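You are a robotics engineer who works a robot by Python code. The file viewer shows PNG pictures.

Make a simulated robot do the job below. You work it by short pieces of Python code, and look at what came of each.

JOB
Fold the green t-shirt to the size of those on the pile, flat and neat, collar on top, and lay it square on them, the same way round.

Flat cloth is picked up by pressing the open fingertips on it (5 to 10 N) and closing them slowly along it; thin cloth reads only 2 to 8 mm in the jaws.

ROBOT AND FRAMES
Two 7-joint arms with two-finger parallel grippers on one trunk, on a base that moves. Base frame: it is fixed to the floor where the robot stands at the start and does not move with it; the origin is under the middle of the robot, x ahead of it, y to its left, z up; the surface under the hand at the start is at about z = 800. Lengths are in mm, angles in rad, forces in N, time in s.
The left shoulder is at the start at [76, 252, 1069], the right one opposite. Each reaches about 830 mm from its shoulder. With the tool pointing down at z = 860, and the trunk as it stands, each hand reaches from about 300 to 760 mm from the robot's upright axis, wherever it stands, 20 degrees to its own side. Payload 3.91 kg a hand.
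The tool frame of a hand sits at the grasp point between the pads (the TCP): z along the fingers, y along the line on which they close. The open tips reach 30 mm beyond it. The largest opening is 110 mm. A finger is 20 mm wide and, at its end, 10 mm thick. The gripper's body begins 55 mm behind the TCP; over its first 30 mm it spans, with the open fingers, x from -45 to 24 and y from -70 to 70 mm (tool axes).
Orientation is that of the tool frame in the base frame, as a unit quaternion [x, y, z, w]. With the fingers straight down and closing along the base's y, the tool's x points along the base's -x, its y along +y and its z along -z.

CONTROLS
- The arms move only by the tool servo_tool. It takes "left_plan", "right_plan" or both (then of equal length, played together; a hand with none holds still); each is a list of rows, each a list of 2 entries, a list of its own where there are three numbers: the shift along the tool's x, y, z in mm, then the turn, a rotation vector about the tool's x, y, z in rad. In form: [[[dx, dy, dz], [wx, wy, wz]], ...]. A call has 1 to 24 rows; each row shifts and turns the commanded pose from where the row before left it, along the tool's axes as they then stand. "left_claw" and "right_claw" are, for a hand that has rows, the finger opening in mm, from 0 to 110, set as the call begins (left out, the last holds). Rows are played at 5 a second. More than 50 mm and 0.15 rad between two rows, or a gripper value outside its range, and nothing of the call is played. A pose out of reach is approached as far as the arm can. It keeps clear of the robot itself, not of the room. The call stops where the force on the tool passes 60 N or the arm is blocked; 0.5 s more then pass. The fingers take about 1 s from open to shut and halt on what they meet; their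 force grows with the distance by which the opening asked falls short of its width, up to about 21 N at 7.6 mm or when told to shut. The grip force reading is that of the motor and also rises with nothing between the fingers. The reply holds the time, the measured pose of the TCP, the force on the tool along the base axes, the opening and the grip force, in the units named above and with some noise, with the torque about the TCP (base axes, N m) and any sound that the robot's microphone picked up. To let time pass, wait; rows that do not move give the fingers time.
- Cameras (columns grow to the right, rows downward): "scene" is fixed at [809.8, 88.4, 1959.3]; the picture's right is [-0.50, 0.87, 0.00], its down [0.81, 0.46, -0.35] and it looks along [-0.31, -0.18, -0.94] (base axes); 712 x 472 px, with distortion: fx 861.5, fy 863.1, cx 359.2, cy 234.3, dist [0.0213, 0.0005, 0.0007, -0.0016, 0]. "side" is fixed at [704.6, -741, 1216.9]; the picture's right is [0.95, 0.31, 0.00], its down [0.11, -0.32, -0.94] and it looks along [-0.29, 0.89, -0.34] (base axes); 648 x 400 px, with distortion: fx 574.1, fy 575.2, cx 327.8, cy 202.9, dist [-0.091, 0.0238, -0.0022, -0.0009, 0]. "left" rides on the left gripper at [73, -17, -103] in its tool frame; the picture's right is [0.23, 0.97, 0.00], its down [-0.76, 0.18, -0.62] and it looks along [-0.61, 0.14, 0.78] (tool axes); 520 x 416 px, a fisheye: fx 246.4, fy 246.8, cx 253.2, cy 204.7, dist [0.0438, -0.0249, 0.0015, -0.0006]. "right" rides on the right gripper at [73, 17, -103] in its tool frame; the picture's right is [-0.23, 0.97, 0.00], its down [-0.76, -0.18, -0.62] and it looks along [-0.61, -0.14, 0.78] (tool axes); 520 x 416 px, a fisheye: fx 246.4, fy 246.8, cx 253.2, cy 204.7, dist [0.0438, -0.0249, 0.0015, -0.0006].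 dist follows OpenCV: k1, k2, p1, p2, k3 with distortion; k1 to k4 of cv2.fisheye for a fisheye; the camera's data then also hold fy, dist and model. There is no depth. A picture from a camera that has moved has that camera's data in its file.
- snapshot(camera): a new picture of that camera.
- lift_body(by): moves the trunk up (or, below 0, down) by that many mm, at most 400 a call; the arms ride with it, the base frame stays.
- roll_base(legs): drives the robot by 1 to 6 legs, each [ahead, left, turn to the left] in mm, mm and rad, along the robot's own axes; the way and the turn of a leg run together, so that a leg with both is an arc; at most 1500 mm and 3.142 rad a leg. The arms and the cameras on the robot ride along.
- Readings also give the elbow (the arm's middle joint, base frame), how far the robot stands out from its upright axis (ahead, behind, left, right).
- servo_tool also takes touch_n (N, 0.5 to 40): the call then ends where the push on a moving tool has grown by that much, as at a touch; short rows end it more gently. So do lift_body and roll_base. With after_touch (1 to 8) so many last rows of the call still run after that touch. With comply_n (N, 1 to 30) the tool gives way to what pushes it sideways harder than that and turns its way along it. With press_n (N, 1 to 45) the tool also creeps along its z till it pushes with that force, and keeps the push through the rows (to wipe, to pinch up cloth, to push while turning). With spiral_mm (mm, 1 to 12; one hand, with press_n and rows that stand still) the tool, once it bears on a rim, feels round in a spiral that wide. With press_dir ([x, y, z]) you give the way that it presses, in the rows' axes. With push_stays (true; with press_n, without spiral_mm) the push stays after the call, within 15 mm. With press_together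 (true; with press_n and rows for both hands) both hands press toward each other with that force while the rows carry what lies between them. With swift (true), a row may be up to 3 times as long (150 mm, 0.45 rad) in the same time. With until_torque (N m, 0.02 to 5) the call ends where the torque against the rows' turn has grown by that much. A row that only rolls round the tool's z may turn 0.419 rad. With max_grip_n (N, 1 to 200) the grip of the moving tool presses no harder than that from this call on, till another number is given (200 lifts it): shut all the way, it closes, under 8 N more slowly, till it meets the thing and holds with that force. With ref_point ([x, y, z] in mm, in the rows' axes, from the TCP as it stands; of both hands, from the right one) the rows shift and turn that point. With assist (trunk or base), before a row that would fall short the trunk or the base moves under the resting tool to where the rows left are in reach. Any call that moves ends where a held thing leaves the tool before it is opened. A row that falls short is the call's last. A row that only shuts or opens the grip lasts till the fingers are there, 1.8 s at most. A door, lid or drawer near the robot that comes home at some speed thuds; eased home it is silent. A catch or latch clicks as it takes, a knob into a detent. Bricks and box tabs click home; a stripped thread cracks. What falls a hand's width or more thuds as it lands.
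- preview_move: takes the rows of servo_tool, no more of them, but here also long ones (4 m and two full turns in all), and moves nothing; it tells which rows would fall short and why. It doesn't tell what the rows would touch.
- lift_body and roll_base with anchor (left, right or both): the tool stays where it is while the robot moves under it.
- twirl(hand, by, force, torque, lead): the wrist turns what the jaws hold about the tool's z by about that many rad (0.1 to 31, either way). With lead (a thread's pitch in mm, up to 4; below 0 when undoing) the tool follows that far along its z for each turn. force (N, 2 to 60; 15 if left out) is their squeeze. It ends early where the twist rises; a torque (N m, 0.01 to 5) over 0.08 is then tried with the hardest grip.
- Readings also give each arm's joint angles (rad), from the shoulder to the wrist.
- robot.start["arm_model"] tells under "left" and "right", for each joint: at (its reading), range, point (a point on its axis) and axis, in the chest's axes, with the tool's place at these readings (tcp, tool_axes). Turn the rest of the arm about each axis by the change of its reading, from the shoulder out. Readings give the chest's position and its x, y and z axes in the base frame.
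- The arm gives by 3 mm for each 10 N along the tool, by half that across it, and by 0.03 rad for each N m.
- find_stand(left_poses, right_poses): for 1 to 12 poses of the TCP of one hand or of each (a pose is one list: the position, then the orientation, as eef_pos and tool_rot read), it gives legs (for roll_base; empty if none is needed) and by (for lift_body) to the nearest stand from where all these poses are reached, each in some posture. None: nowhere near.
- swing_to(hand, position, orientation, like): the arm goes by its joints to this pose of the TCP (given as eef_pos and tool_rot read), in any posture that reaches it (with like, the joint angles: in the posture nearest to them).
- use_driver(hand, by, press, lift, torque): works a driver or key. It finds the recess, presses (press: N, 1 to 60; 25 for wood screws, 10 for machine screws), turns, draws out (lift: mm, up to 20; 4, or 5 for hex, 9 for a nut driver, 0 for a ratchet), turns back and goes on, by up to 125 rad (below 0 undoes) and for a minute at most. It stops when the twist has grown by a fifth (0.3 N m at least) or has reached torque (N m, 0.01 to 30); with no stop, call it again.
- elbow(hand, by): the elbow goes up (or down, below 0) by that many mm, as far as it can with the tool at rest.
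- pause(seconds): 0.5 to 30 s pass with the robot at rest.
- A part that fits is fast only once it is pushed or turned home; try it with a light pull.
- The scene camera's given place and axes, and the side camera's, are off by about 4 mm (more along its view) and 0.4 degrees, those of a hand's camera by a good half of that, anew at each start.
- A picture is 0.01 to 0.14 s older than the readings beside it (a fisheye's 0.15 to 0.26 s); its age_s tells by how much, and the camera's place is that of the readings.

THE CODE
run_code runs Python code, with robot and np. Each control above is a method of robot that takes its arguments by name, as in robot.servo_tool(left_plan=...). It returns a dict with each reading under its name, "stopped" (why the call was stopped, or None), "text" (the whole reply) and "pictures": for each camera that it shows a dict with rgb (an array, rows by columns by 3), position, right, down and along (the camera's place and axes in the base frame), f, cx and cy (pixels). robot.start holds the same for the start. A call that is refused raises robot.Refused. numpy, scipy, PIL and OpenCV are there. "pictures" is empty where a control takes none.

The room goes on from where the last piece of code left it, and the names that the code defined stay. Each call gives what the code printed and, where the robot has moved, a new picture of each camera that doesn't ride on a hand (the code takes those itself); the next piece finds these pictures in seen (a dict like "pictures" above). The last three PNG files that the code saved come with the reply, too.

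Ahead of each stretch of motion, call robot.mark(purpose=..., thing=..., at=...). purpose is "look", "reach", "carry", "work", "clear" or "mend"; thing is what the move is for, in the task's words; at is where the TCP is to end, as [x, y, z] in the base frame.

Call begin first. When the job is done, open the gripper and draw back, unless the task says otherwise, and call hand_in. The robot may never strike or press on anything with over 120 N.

Request:
begin()

```text
The code runs in /workdir/runs/start0.
clock: 0.0
left_eef_pos: [355.1, 91.7, 1095.1]
left_tool_rot: [0.001, 1.0, 0.003, 0.0]
left_contact_force: [0.0, 0.0, 0.0]
left_moment: [0.0, 0.0, 0.0]
left_finger_gap: 110.1
left_grasp_force: 0.0
left_joint angles: [2.639, 0.522, -1.408, 2.033, 2.162, -1.728, 1.595]
left_elbow: [338.0, 392.0, 1222.1]
right_eef_pos: [466.0, -305.9, 1111.6]
right_tool_rot: [0.003, 1.0, 0.002, 0.002]
right_contact_force: [0.0, 0.0, 0.0]
right_moment: [0.0, 0.0, 0.0]
right_finger_gap: 110.1
right_grasp_force: 0.1
right_joint angles: [0.087, 2.347, 0.77, 1.749, 2.262, -1.571, 0.658]
right_elbow: [207.0, -474.9, 1281.1]
trunk travel left (down, up): [-332.0, 182.0]
robot x, y, heading: [1.2, -1.6, -0.002]
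stands out: [520.0, 310.0, 460.0, 550.0]
chest position: [58.9, 0.0, 1079.7]
chest axes: [[0.8497, 0.0, -0.5273], [0.0, 1.0, 0.0], [0.5273, 0.0, 0.8497]]
at 0 s; pictures: scene, side
```

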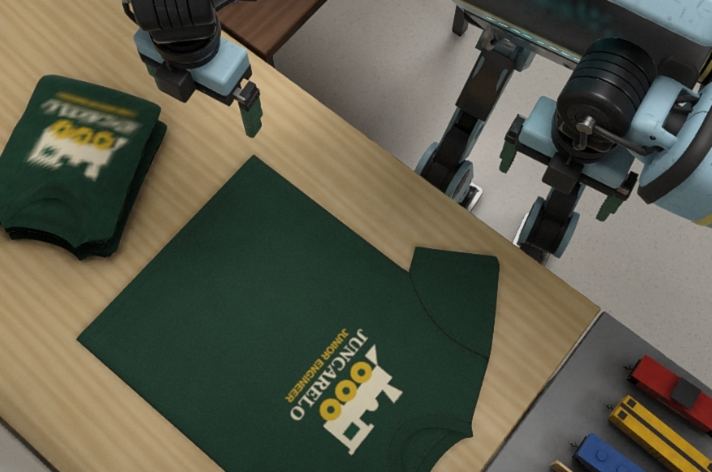

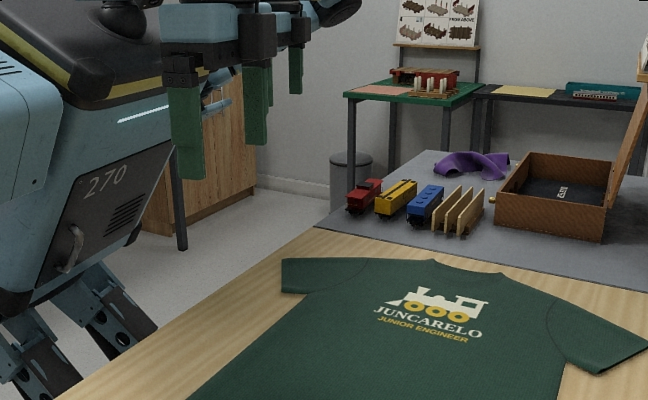

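```python
import cv2, json
from PIL import Image
print(robot.start.keys())
print(robot.start['text'] if 'text' in robot.start else '')
print(robot.start['arm_model'])
P={}
for c in ['scene','side','left','right']:
    r=robot.snapshot(camera=c)
    P[c]=r['pictures'][c]
    print(c,{k:v for k,v in P[c].items() if k!='rgb'})
def save(p,name,s=2):
    im=Image.fromarray(p['rgb'] if isinstance(p,dict) else p)
    im=im.resize((im.width*s,im.height*s),Image.LANCZOS); im.save(name)
save(P['scene'],'scene.png');save(P['left'],'l.png');save(P['right'],'r.png')
```

```text
dict_keys(['stopped', 'text', 'clock', 'left_eef_pos', 'left_tool_rot', 'left_contact_force', 'left_moment', 'left_finger_gap', 'left_grasp_force', 'left_joint angles', 'left_elbow', 'right_eef_pos', 'right_tool_rot', 'right_contact_force', 'right_moment', 'right_finger_gap', 'right_grasp_force', 'right_joint angles', 'right_elbow', 'trunk travel left (down, up)', 'robot x, y, heading', 'stands out', 'chest position', 'chest axes', 'pictures', 'arm_model'])
clock: 0.0
left_eef_pos: [355.1, 91.7, 1095.1]
left_tool_rot: [0.001, 1.0, 0.003, 0.0]
left_contact_force: [0.0, 0.0, 0.0]
left_moment: [0.0, 0.0, 0.0]
left_finger_gap: 110.1
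left_grasp_force: 0.0
left_joint angles: [2.639, 0.522, -1.408, 2.033, 2.162, -1.728, 1.595]
left_elbow: [338.0, 392.0, 1222.1]
right_eef_pos: [466.0, -305.9, 1111.6]
right_tool_rot: [0.003, 1.0, 0.002, 0.002]
right_contact_force: [0.0, 0.0, 0.0]
right_moment: [0.0, 0.0, 0.0]
right_finger_gap: 110.1
right_grasp_force: 0.1
right_joint angles: [0.087, 2.347, 0.77, 1.749, 2.262, -1.571, 0.658]
right_elbow: [207.0, -474.9, 1281.1]
trunk travel left (down, up): [-332.0, 182.0]
robot x, y, heading: [1.2, -1.6, -0.002]
stands out: [520.0, 310.0, 460.0, 550.0]
chest position: [58.9, 0.0, 1079.7]
chest axes: [[0.8497, 0.0, -0.5273], [0.0, 1.0, 0.0], [0.5273, 0.0, 0.8497]]
{'left': {'at': [2.63911, 0.52185, -1.409, 2.03401, 2.16281, -1.72753, 1.59436], 'range': [[-1.15192, 2.96706], [-0.40143, 2.56563], [-2.56563, 2.56563], [0.03491, 2.51327], [-2.86234, 2.86234], [-2.00713, 2.00713], [-3.00197, 3.00197]], 'point': [[20.0, 182.0, 0.0], [20.0, 252.0, 0.0], [61.7, 301.8, 75.9], [161.8, 392.2, 268.1], [164.4, 297.0, 306.7], [143.3, 90.6, 330.8], [172.3, 90.8, 284.1]], 'axis': [[0.0, -1.0, 0.0], [-0.8764, 0.0, 0.4815], [-0.4174, -0.4985, -0.7597], [0.9036, -0.1396, -0.4049], [0.1008, 0.9882, -0.1156], [-0.8496, 0.0251, -0.5268], [-0.527, -0.0047, 0.8498]], 'slides': [False, False, False, False, False, False, False], 'tcp': [243.4, 91.5, 169.4], 'tool_axes': [[-0.8498, 0.0015, -0.527], [-0.0012, 1.0, 0.0048], [0.527, 0.0047, -0.8498]]}, 'right': {'at': [0.08674, 2.34799, 0.76917, 1.74917, 2.2623, -1.57045, 0.65764], 'range': [[-1.15192, 2.96706], [-0.40143, 2.56563], [-2.56563, 2.56563], [0.03491, 2.51327], [-2.86234, 2.86234], [-2.00713, 2.00713], [-3.00197, 3.00197]], 'point': [[20.0, -182.0, 0.0], [20.0, -252.0, 0.0], [13.9, -323.2, 69.7], [20.0, -474.6, 249.2], [87.9, -433.5, 314.4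], [228.5, -306.8, 402.8], [257.7, -306.5, 356.2]], 'axis': [[0.0, -1.0, 0.0], [-0.9962, 0.0, -0.0865], [-0.0607, -0.7129, 0.6986], [-0.7372, 0.5038, 0.4501], [0.673, 0.6065, 0.4234], [0.5161, -0.7951, 0.3185], [0.53, 0.0043, -0.848]], 'slides': [False, False, False, False, False, False, False], 'tcp': [329.2, -306.0, 241.7], 'tool_axes': [[-0.848, 0.006, -0.53], [0.0028, 1.0, 0.0068], [0.53, 0.0043, -0.848]]}}
scene {'position': array([ 809.8,   88.4, 1959.3]), 'right': array([-0.4963,  0.8682,  0.    ]), 'down': array([ 0.812 ,  0.4641, -0.3538]), 'along': array([-0.3072, -0.1756, -0.9353]), 'f': 861.5, 'cx': 359.2, 'cy': 234.3, 'fy': 863.1, 'dist': array([ 0.0213,  0.0005,  0.0007, -0.0016,  0.    ]), 'model': 'radial', 'age_s': 0.023}
side {'position': array([ 704.6, -741. , 1216.9]), 'right': array([0.9497, 0.3131, 0.    ]), 'down': array([ 0.1055, -0.3199, -0.9415]), 'along': array([-0.2948,  0.8942, -0.3369]), 'f': 574.1, 'cx': 327.8, 'cy': 202.9, 'fy': 575.2, 'dist': array([-0.091 ,  0.0238, -0.0022, -0.0009,  0.    ]), 'model': 'radial', 'age_s': 0.044}
left {'position': array([ 282.1,   74. , 1198.4]), 'right': array([-0.2264,  0.9741,  0.0049]), 'down': array([0.7616, 0.1739, 0.6242]), 'along': array([ 0.6072,  0.1451, -0.7813]), 'f': 246.4, 'cx': 253.2, 'cy': 204.7, 'fy': 246.8, 'dist': array([ 0.0438, -0.0249,  0.0015, -0.0006]), 'model': 'fisheye', 'age_s': 0.224}
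right {'position': array([ 392.2, -288.7, 1214.2]), 'right': array([0.2323, 0.9727, 0.0055]), 'down': array([ 0.7584, -0.1846,  0.625 ]), 'along': array([ 0.6089, -0.141 , -0.7805]), 'f': 246.4, 'cx': 253.2, 'cy': 204.7, 'fy': 246.8, 'dist': array([ 0.0438, -0.0249,  0.0015, -0.0006]), 'model': 'fisheye', 'age_s': 0.233}
at 0 s; pictures: scene.png, l.png, r.png
```

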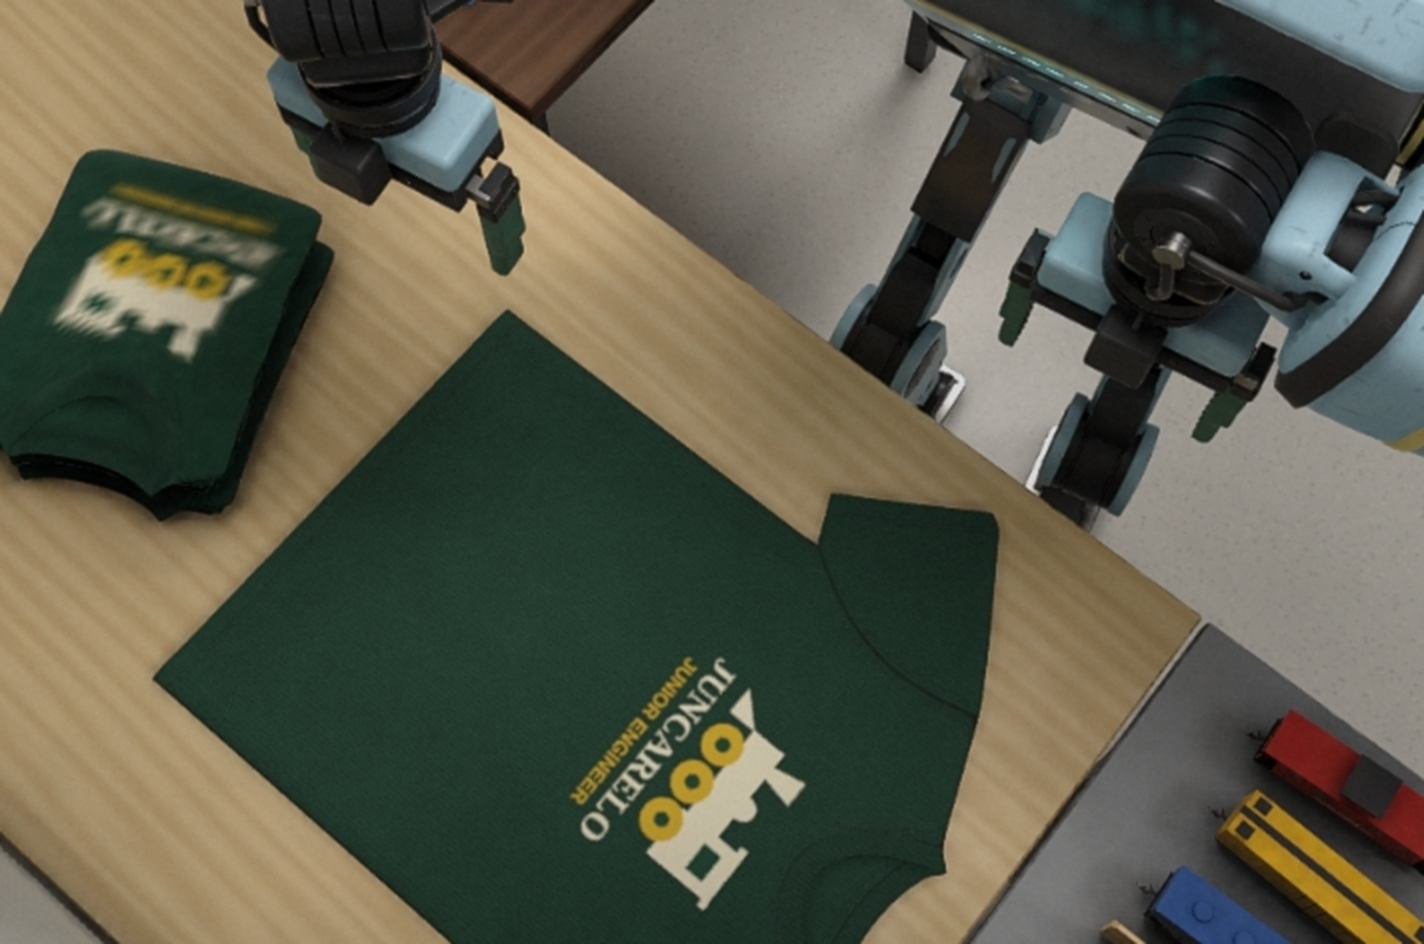

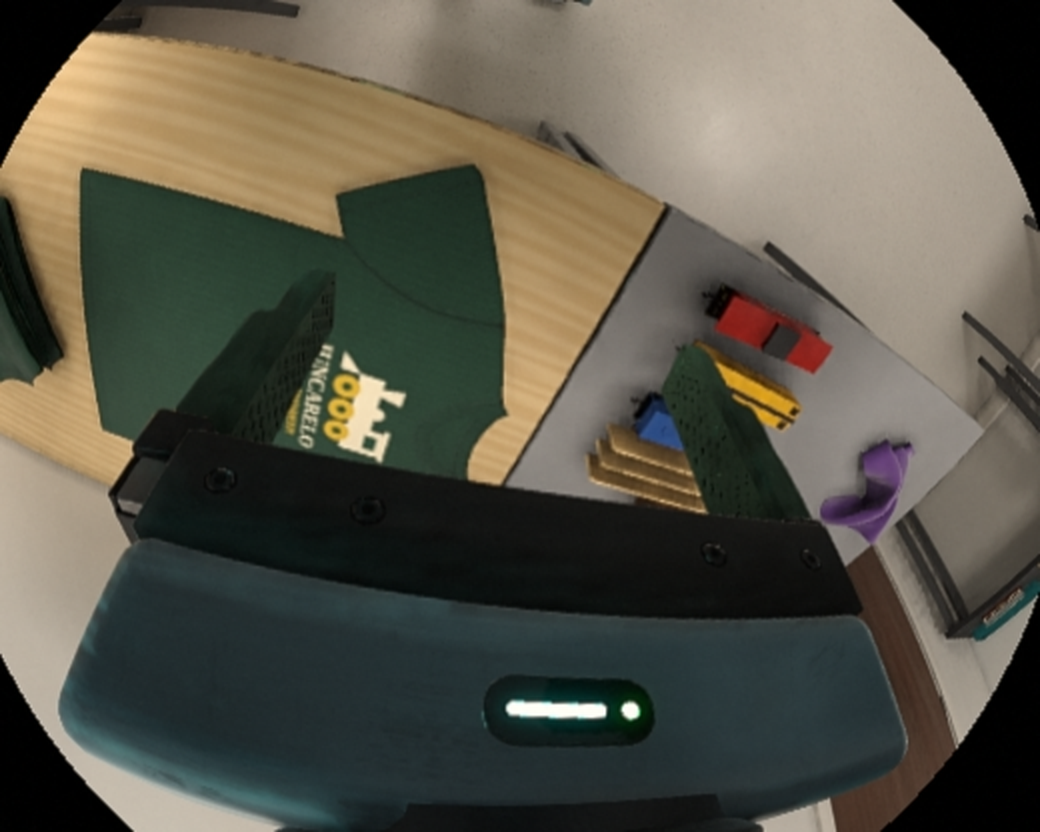

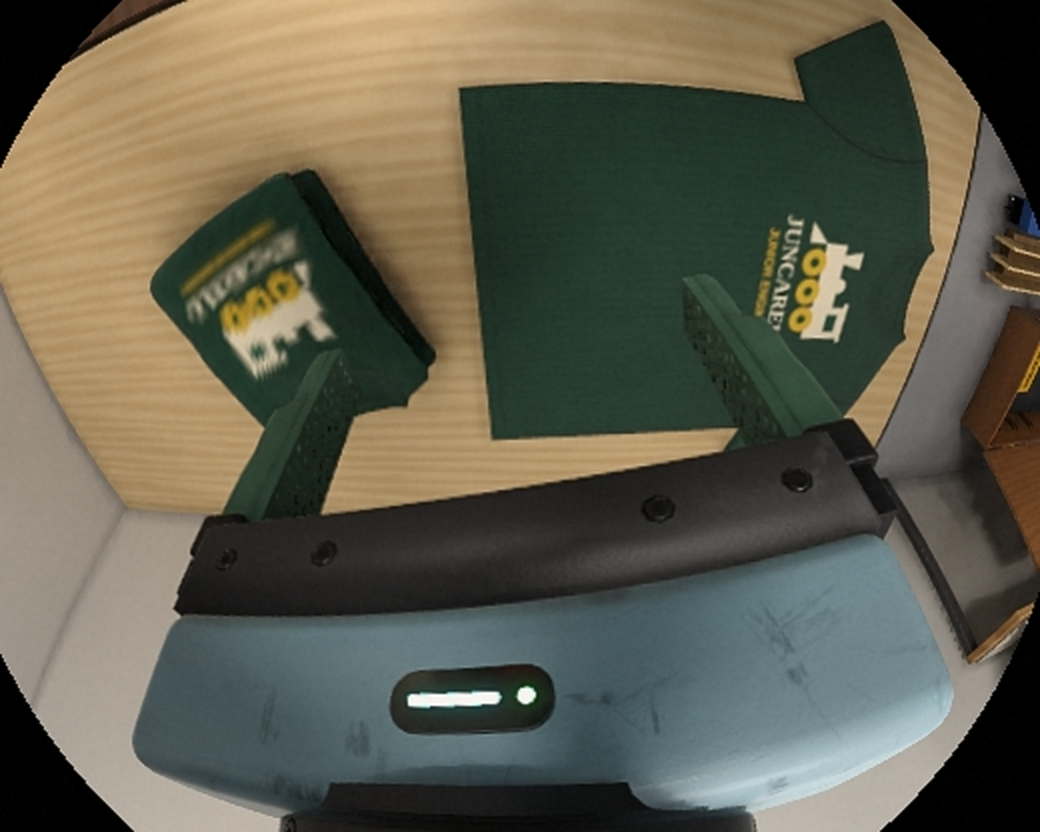

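```python
from scipy.spatial.transform import Rotation as Rot
def project(p,X):
    X=np.asarray(X,float); sh=X.shape[:-1]; X=X.reshape(-1,3)-p['position']
    R=np.array([p['right'],p['down'],p['along']]); C=X@R.T
    d=p['dist']
    if p['model']=='fisheye':
        r=np.hypot(C[:,0],C[:,1]); th=np.arctan2(r,C[:,2])
        td=th*(1+d[0]*th**2+d[1]*th**4+d[2]*th**6+d[3]*th**8)
        x=C[:,0]/np.maximum(r,1e-9)*td;y=C[:,1]/np.maximum(r,1e-9)*td
        bad=th>1.45
    else:
        a=C[:,0]/C[:,2];b=C[:,1]/C[:,2];r2=a*a+b*b
        k=1+d[0]*r2+d[1]*r2**2+d[4]*r2**3
        x=a*k+2*d[2]*a*b+d[3]*(r2+2*a*a);y=b*k+d[2]*(r2+2*b*b)+2*d[3]*a*b
        bad=(C[:,2]<=0)|(r2>1.0)
    uv=np.stack([p['f']*x+p['cx'],p['fy']*y+p['cy']],1); uv[bad]=-1000
    return uv.reshape(*sh,2)
def ray(p,u,v):
    K=np.array([[p['f'],0,p['cx']],[0,p['fy'],p['cy']],[0,0,1.]])
    pt=np.array([[[u,v]]],float)
    if p['model']=='fisheye':
        x=(u-p['cx'])/p['f'];y=(v-p['cy'])/p['fy'];td=np.hypot(x,y);th=td;d=p['dist']
        for i in range(30): th=td/(1+d[0]*th**2+d[1]*th**4+d[2]*th**6+d[3]*th**8)
        c=np.array([x/td*np.sin(th),y/td*np.sin(th),np.cos(th)])
    else:
        q=cv2.undistortPoints(pt,K,np.array(p['dist']))[0,0]; c=np.array([q[0],q[1],1])
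    w=c[0]*p['right']+c[1]*p['down']+c[2]*p['along']
    return w/np.linalg.norm(w)
def onz(p,u,v,z):
    d=ray(p,u,v);return p['position']+d*(z-p['position'][2])/d[2]
def tri(obs):
    A=np.zeros((3,3));b=np.zeros(3)
    for p,u,v in obs:
        d=ray(p,u,v);M=np.eye(3)-np.outer(d,d);A+=M;b+=M@p['position']
    X=np.linalg.solve(A,b)
    return X,[np.round(project(p,X)-[u,v],1) for p,u,v in obs]
def ortho(p,z=800,xr=(250,1100),yr=(-700,400),s=1.2,grid=50,gamma=0.7,name=None,pts=None):
    # picture: up = +x, left = +y
    xs=np.arange(xr[1],xr[0],-1/s);ys=np.arange(yr[1],yr[0],-1/s)
    X,Y=np.meshgrid(xs,ys,indexing='ij')
    uv=project(p,np.stack([X,Y,np.full_like(X,z)],-1)).astype(np.float32)
    im=cv2.remap(p['rgb'],uv[...,0],uv[...,1],cv2.INTER_CUBIC)
    im=(255*(im/255.)**gamma).astype(np.uint8)
    if grid:
        ov=im.copy()
        for x in range(int(np.ceil(xr[0]/grid))*grid,int(xr[1]),grid):
            r=int(round((xr[1]-x)*s));cv2.line(ov,(0,r),(im.shape[1],r),(255,255,255),1)
        for y in range(int(np.ceil(yr[0]/grid))*grid,int(yr[1]),grid):
            c=int(round((yr[1]-y)*s));cv2.line(ov,(c,0),(c,im.shape[0]),(255,255,255),1)
        im=cv2.addWeighted(ov,0.25,im,0.75,0)
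        for x in range(int(np.ceil(xr[0]/grid))*grid,int(xr[1]),grid):
            r=int(round((xr[1]-x)*s));cv2.putText(im,str(x),(2,r-2),0,0.4,(255,60,60),1,cv2.LINE_AA)
        for y in range(int(np.ceil(yr[0]/grid))*grid,int(yr[1]),grid):
            c=int(round((yr[1]-y)*s));cv2.putText(im,str(y),(c+2,12),0,0.4,(255,60,60),1,cv2.LINE_AA)
    if pts is not None:
        for q in pts:
            cv2.circle(im,(int(round((yr[1]-q[1])*s)),int(round((xr[1]-q[0])*s))),3,(255,0,255),-1)
    if name: Image.fromarray(im).save(name)
    return im
ortho(P['scene'],name='o1.png');ortho(P['side'],name='o2.png');ortho(P['right'],name='o3.png')
print(tri([(P['scene'],416,246.5),(P['side'],281.5,292.5),(P['left'],168.5,97.5),(P['right'],397.5,30)]))
print(tri([(P['scene'],254,155),(P['left'],41,84.5),(P['right'],229.5,44)]))
print(tri([(P['scene'],76.5,339),(P['left'],51,214),(P['right'],246,219.5)]))
print(tri([(P['scene'],472.5,436),(P['side'],432,258.5),(P['left'],254,207),(P['right'],467,125)]))
```

```text
(array([405.16952133, -44.16346206, 802.95363586]), [array([3.3, 1.2]), array([1.8, 1.5]), array([-3.5,  1.3]), array([ 0. , -2.4])])
(array([ 396.21108011, -327.22760889,  793.27815181]), [array([1.2, 1.6]), array([-0.7,  0.1]), array([-1. , -0.2])])
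(array([ 755.07794561, -390.3372328 ,  794.24964851]), [array([0.4, 1.3]), array([-0.7,  0.5]), array([-0.2, -1. ])])
(array([600.49084381, 145.42204533, 802.73813698]), [array([3.1, 0.5]), array([1.8, 1.1]), array([-2.9,  1.5]), array([ 0.7, -2.5])])
at 0 s; pictures: o1.png, o2.png, o3.png
```

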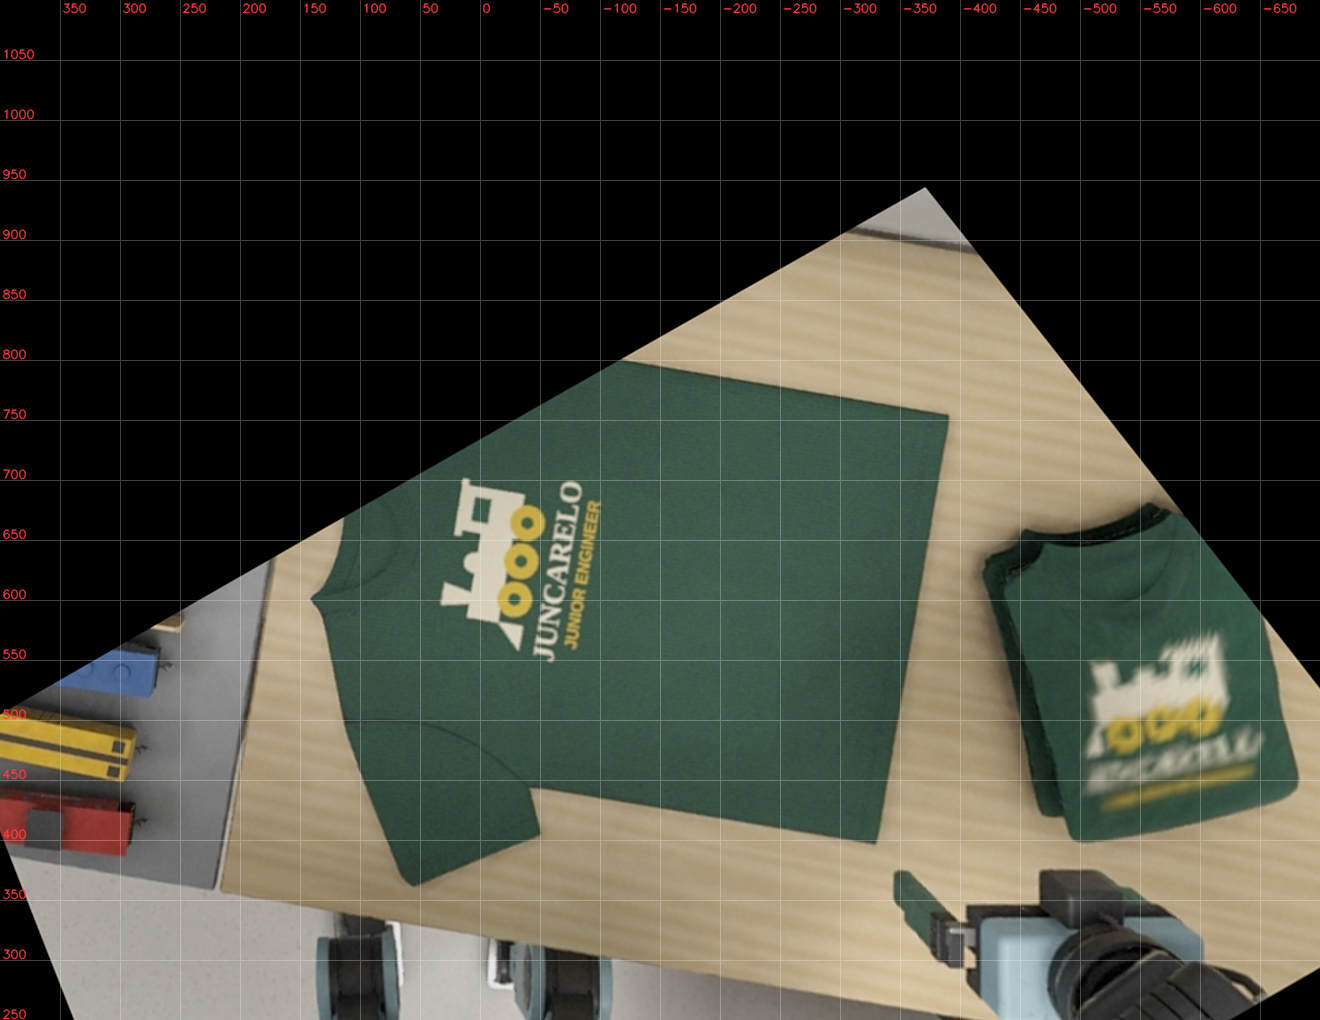

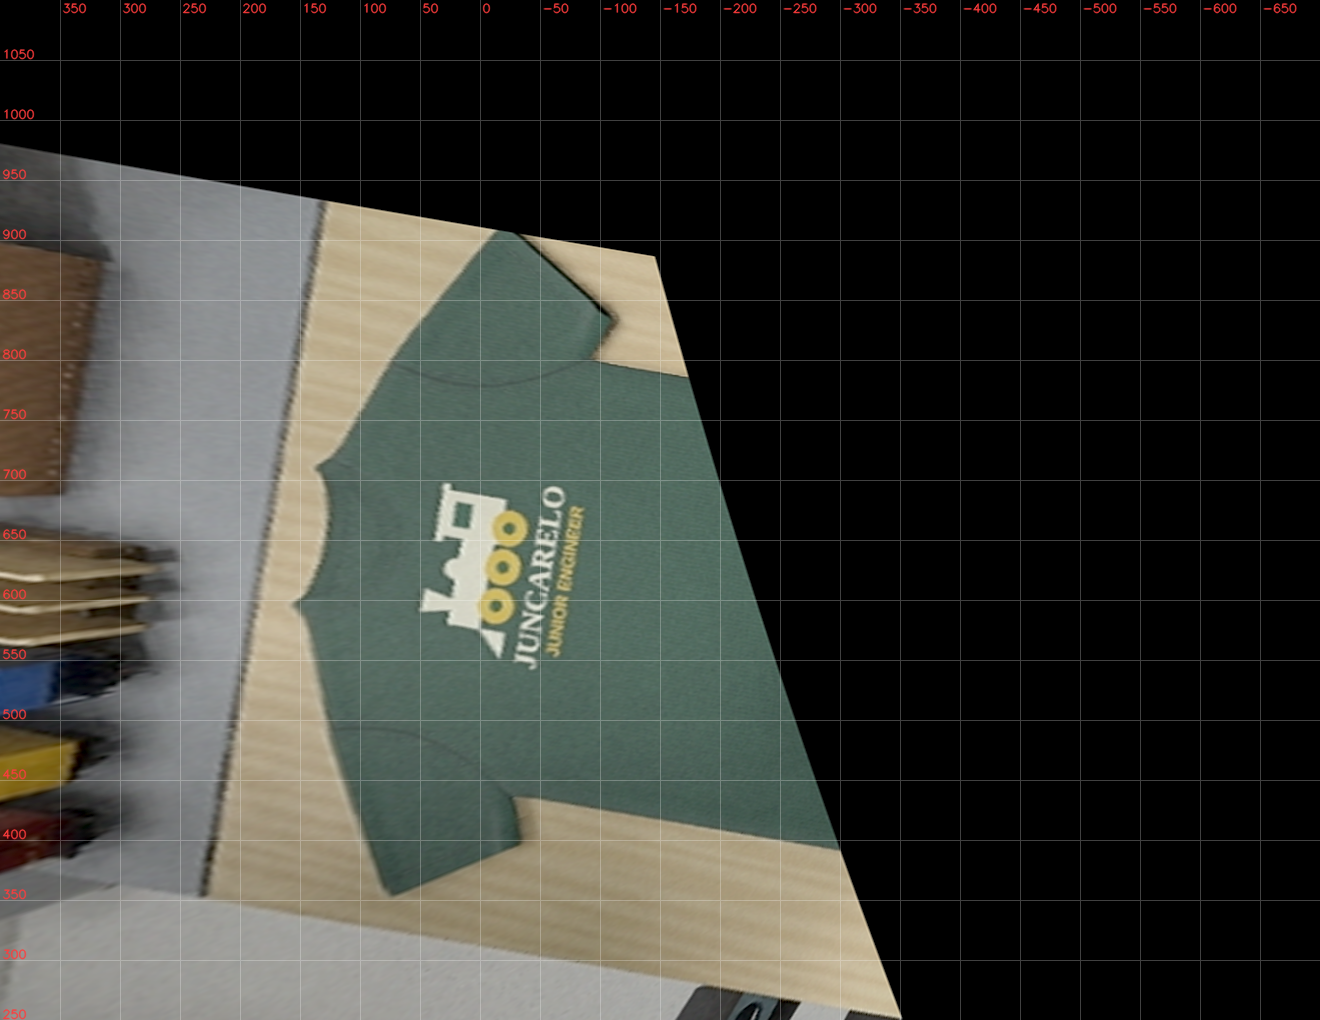

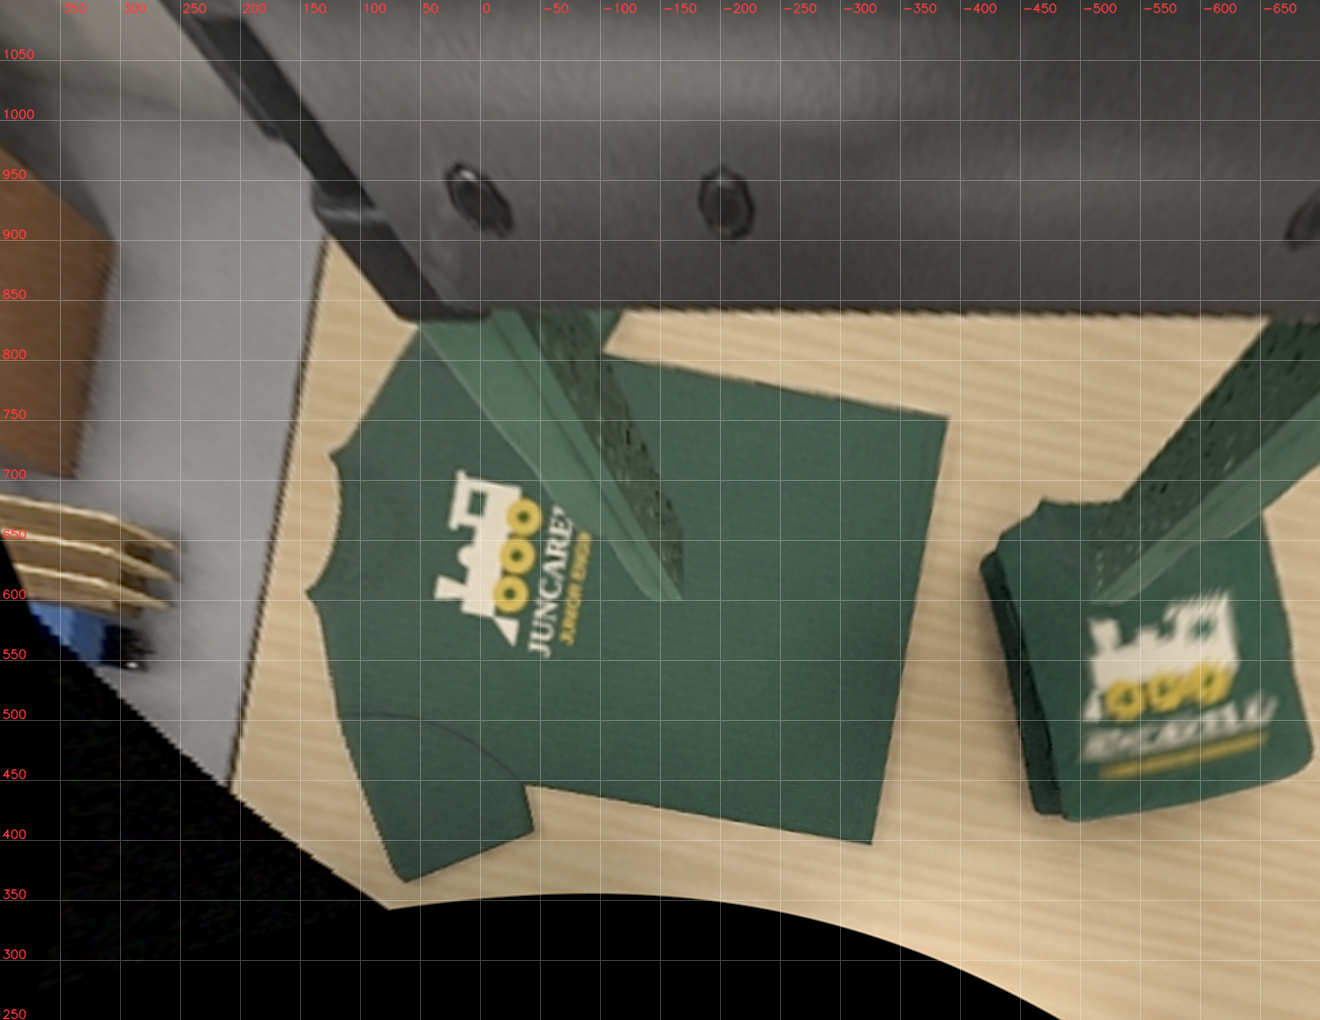

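```python
def crop(p,box,s,name,gamma=0.6):
    a=p['rgb'][box[1]:box[3],box[0]:box[2]]
    a=(255*(a/255.)**gamma).astype(np.uint8)
    im=Image.fromarray(a);im=im.resize((im.width*s,im.height*s),Image.BICUBIC)
    if name: im.save(name)
    return np.array(im)
def avg(c,n=6):
    ps=[robot.snapshot(camera=c)['pictures'][c] for i in range(n)]
    p=dict(ps[0]);p['rgb']=np.mean([q['rgb'].astype(float) for q in ps],0).round().astype(np.uint8);return p
P={c:avg(c) for c in P}
crop(P['scene'],(0,60,200,280),5,'a.png');crop(P['right'],(60,70,240,230),6,'b.png');crop(P['left'],(0,80,60,210),7,'c.png')
```

```text
at 0 s; pictures: a.png, b.png, c.png
```

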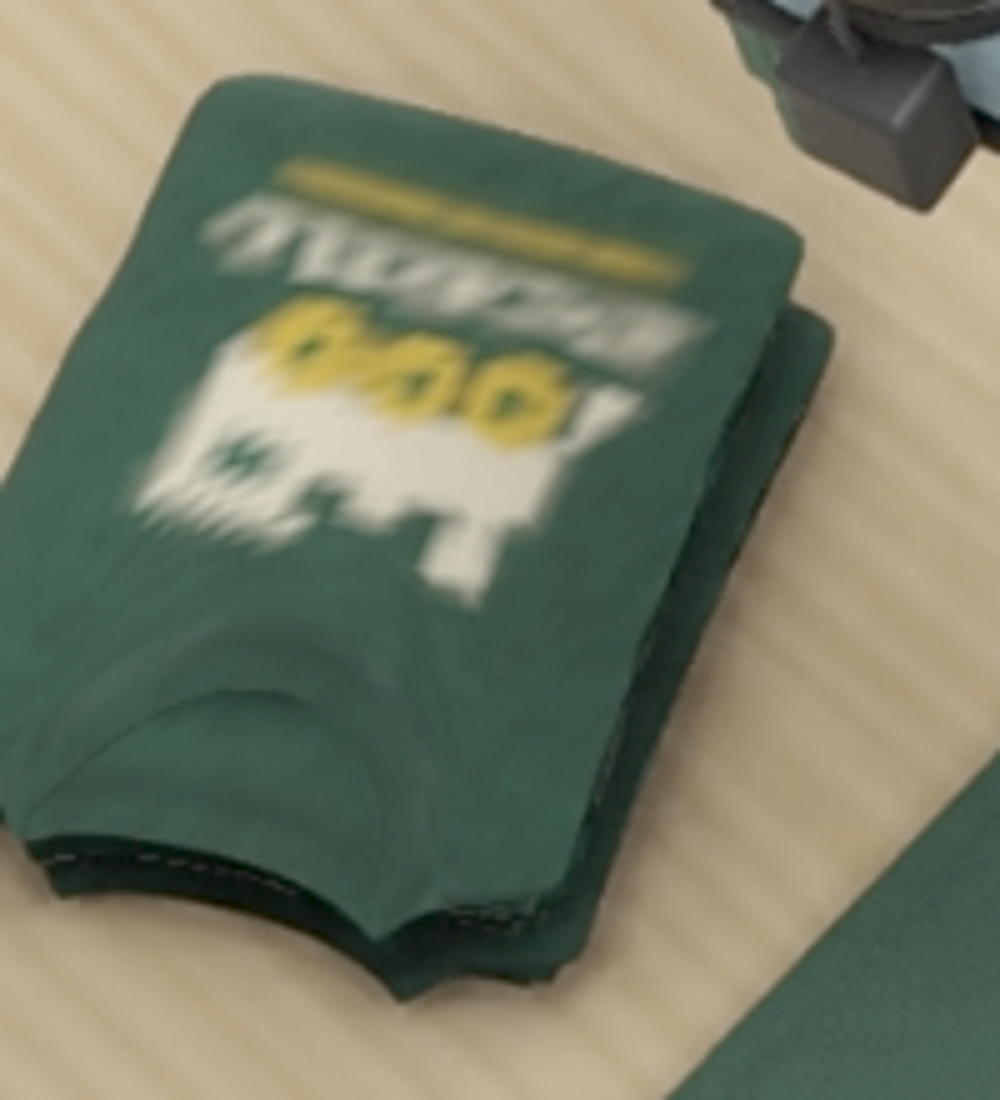

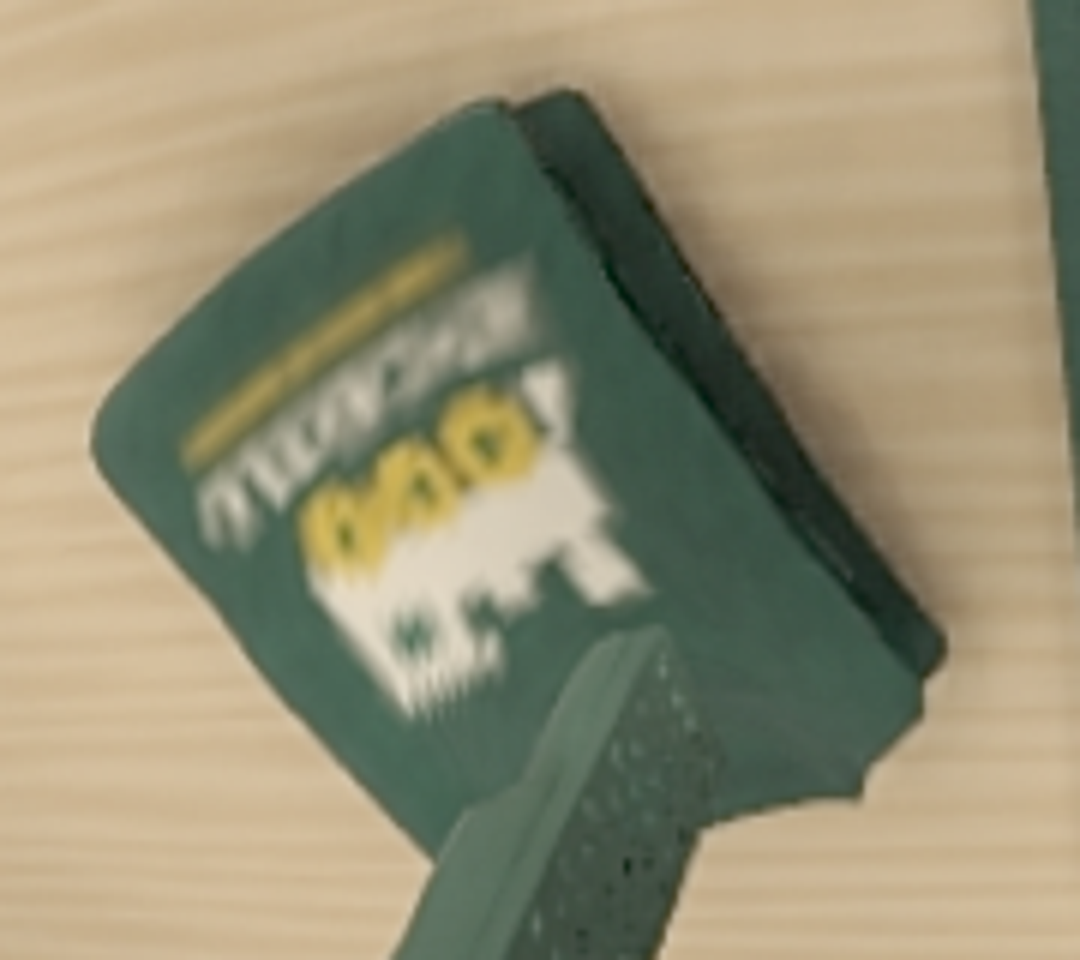

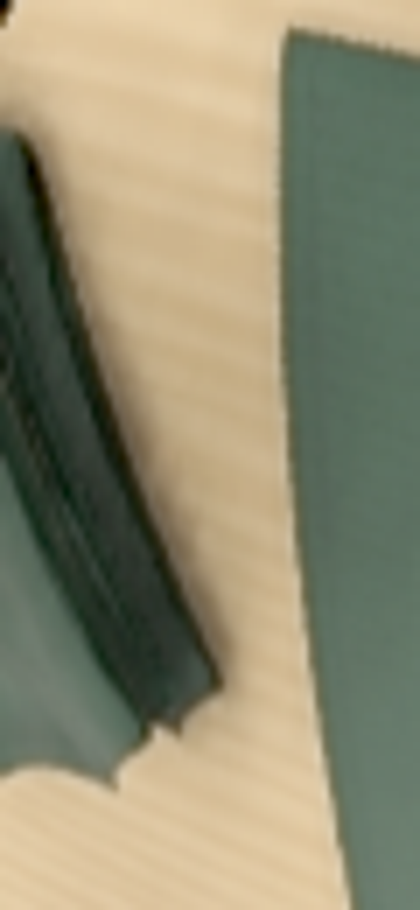

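```python
def S(u,v): return (P['scene'],u/5-.5,60+v/5-.5)
def R_(u,v): return (P['right'],60+u/6-.5,70+v/6-.5)
def L_(u,v): return (P['left'],u/7-.5,80+v/7-.5)
for o in [[S(512,403),R_(488,440)],[S(310,348),R_(345,535)],[S(230,460),R_(412,635)],[S(378,940),R_(862,798),L_(116,790)],[S(475,605),R_(652,592)],[S(560,885),R_(922,715),L_(150,735)],[S(800,235),R_(500,100)],[S(215,85),R_(90,440)],[S(833,330),R_(575,92)]]:
    print(tri(o))
ortho(P['scene'],z=832,xr=(350,750),yr=(-750,-350),s=2.5,name='o1.png');ortho(P['right'],z=832,xr=(350,750),yr=(-750,-350),s=2.5,name='o2.png')
ortho(P['left'],name='o3.png')
```

```text
(array([ 502.64539304, -510.99897785,  847.0787788 ]), [array([0.7, 0.6]), array([-0.8,  0.3])])
(array([ 516.56696525, -573.21048816,  845.20409386]), [array([0.4, 0.5]), array([-0.5,  0.1])])
(array([ 556.48251659, -571.84063222,  842.88418925]), [array([0.8, 0.9]), array([-0.9,  0.3])])
(array([ 654.23307061, -449.52722925,  840.82836836]), [array([0.4, 1.3]), array([-0.1, -0.3]), array([-0.6,  0. ])])
(array([ 560.5009201 , -480.49850398,  852.18375937]), [array([0.6, 0.5]), array([-0.6,  0.3])])
(array([ 620.33043775, -413.60471645,  846.63202924]), [array([-1.2,  2.8]), array([ 1.2, -2.5]), array([-2. ,  0.4])])
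(array([ 415.29161277, -469.98243091,  843.53987152]), [array([2. , 1.3]), array([-2.,  1.])])
(array([ 457.51883118, -655.49748864,  836.92301402]), [array([0.2, 0.3]), array([-0.3,  0. ])])
(array([ 423.4853651 , -463.73936248,  806.13861249]), [array([1.2, 0.6]), array([-1. ,  0.6])])
at 0 s; pictures: o1.png, o2.png, o3.png
```

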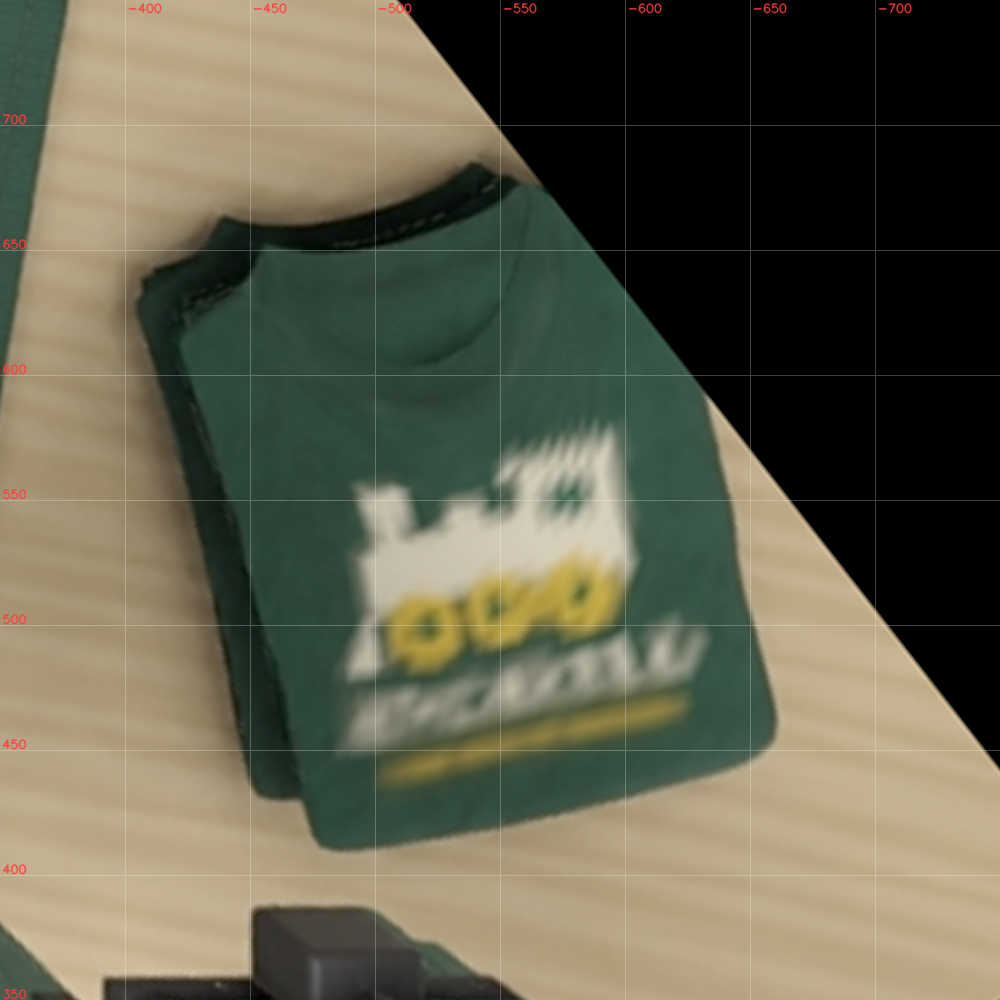

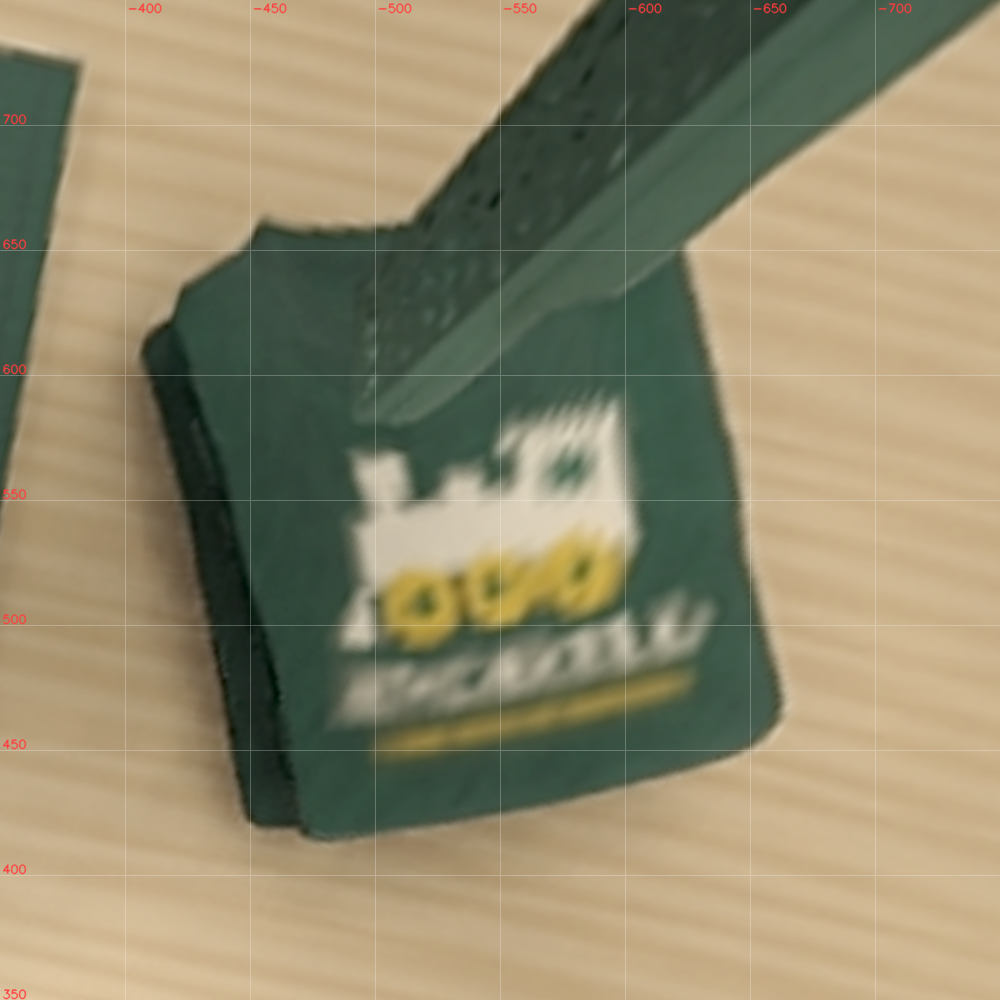

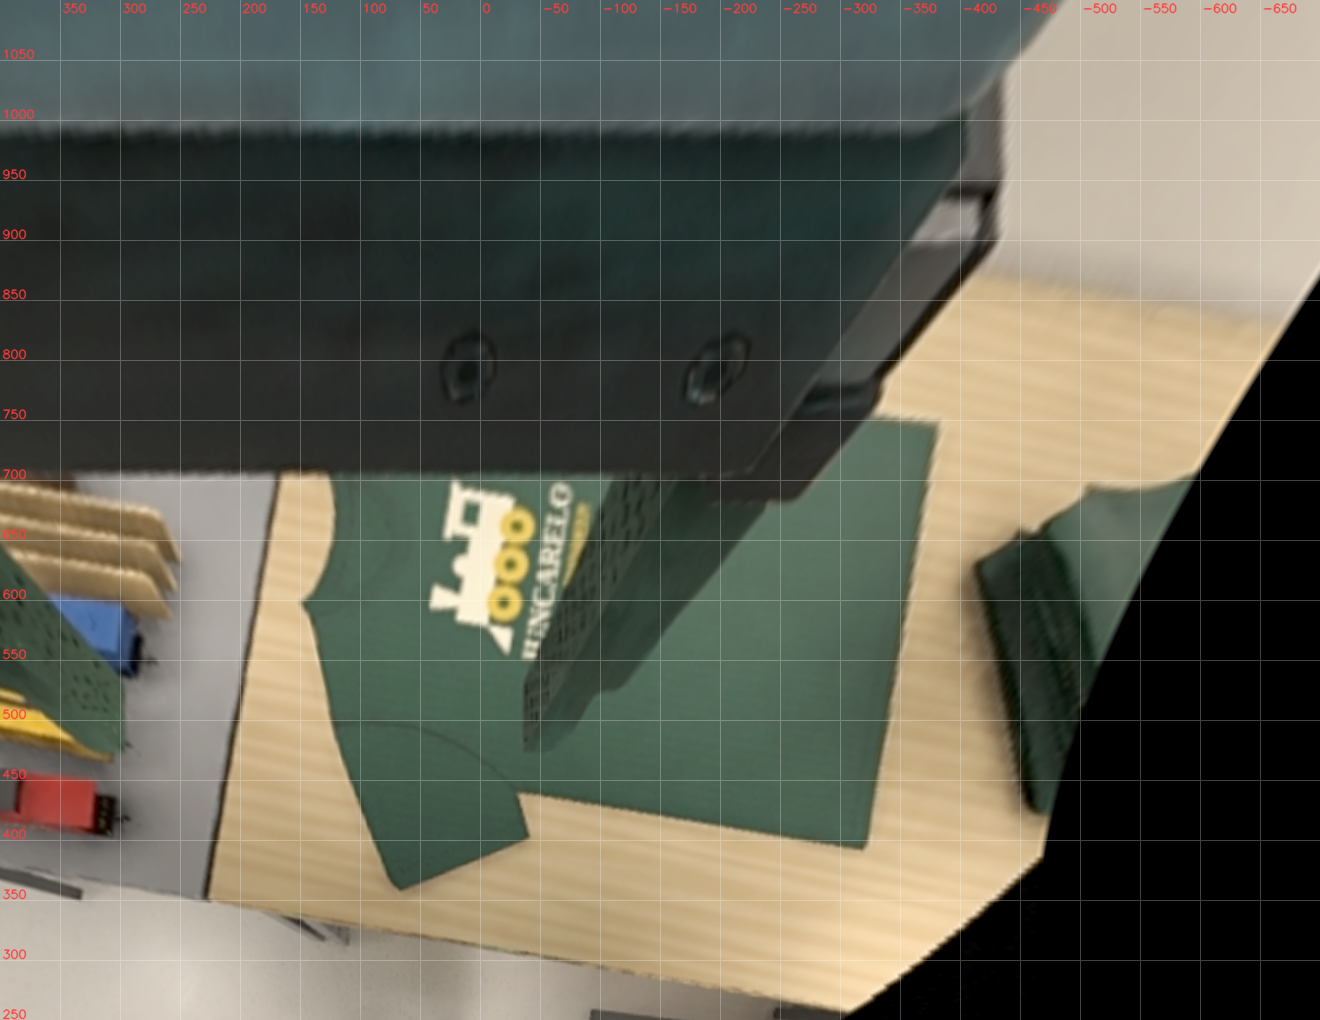

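```python
crop(P['scene'],(180,0,560,270),3,'a.png');crop(P['side'],(0,0,648,400),2,'b.png');crop(P['right'],(0,0,260,140),5,'c.png')
for z in [450,600,750]:
    print(z,[onz(P['scene'],u,v,z).round() for u,v in [(270,55),(325,0),(222,22)]])
for uv in [(455,200),(430,170),(530,250),(560,255),(480,195)]:
    print(uv,[onz(P['scene'],*uv,z).round() for z in (0,100,200,400)])
O=np.array([576,-359.5,0]);U=np.array([0.9858,-0.168,0]);V=np.array([0.168,0.9858,0]);Z=np.array([0,0,1.])
def W(u,v,z): return O+u*U+v*V+z*Z
def uv_(X): X=np.asarray(X,float);return np.array([(X-O)@U,(X-O)@V,X[2]]).round(1)
def Rdown(xdir):
    x=np.array(xdir,float);x/=np.linalg.norm(x);z=-Z;return np.stack([x,np.cross(z,x),z],1)
def Q(R): return Rot.from_matrix(R).as_quat().tolist()
for sl,sr in [(1,-1),(-1,1)]:
  for pts in [[(-96,830),(-270,1240),(130,840)],[(96,830),(130,1240),(-270,840)]]:
    try:
        r=robot.find_stand(left_poses=[W(u,450,z).tolist()+Q(Rdown(sl*V)) for u,z in pts],right_poses=[W(u,25,z).tolist()+Q(Rdown(sr*V)) for u,z in pts])
        print(sl,sr,pts,r['text'] if r else r)
    except Exception as e: print(e)
```

```text
450 [array([  67., -545.,  450.]), array([-103., -515.,  450.]), array([  49., -672.,  450.])]
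600 [array([ 140., -482.,  600.]), array([ -12., -455.,  600.]), array([ 124., -596.,  600.])]
750 [array([ 214., -419.,  750.]), array([  78., -395.,  750.]), array([ 200., -521.,  750.])]
(455, 200) [array([ -30., -119.,    0.]), array([  13., -108.,  100.]), array([ 56., -98., 200.]), array([142., -77., 400.])]
(430, 170) [array([ -71., -211.,    0.]), array([ -26., -196.,  100.]), array([  19., -180.,  200.]), array([ 109., -150.,  400.])]
(530, 250) [array([-3., 99.,  0.]), array([ 38.,  98., 100.]), array([ 80.,  98., 200.]), array([163.,  97., 400.])]
(560, 255) [array([-28., 167.,   0.]), array([ 15., 163., 100.]), array([ 58., 159., 200.]), array([143., 151., 400.])]
(480, 195) [array([-72., -71.,   0.]), array([-27., -63., 100.]), array([ 18., -55., 200.]), array([108., -39., 400.])]
1 -1 [(-96, 830), (-270, 1240), (130, 840)] legs: [[150.0, -75.0, 0.0]]
by: 0.0
1 -1 [(96, 830), (130, 1240), (-270, 840)] legs: None
by: None
-1 1 [(-96, 830), (-270, 1240), (130, 840)] legs: None
by: None
-1 1 [(96, 830), (130, 1240), (-270, 840)] legs: None
by: None
at 0 s; pictures: scene, side, a.png, b.png, c.png
```

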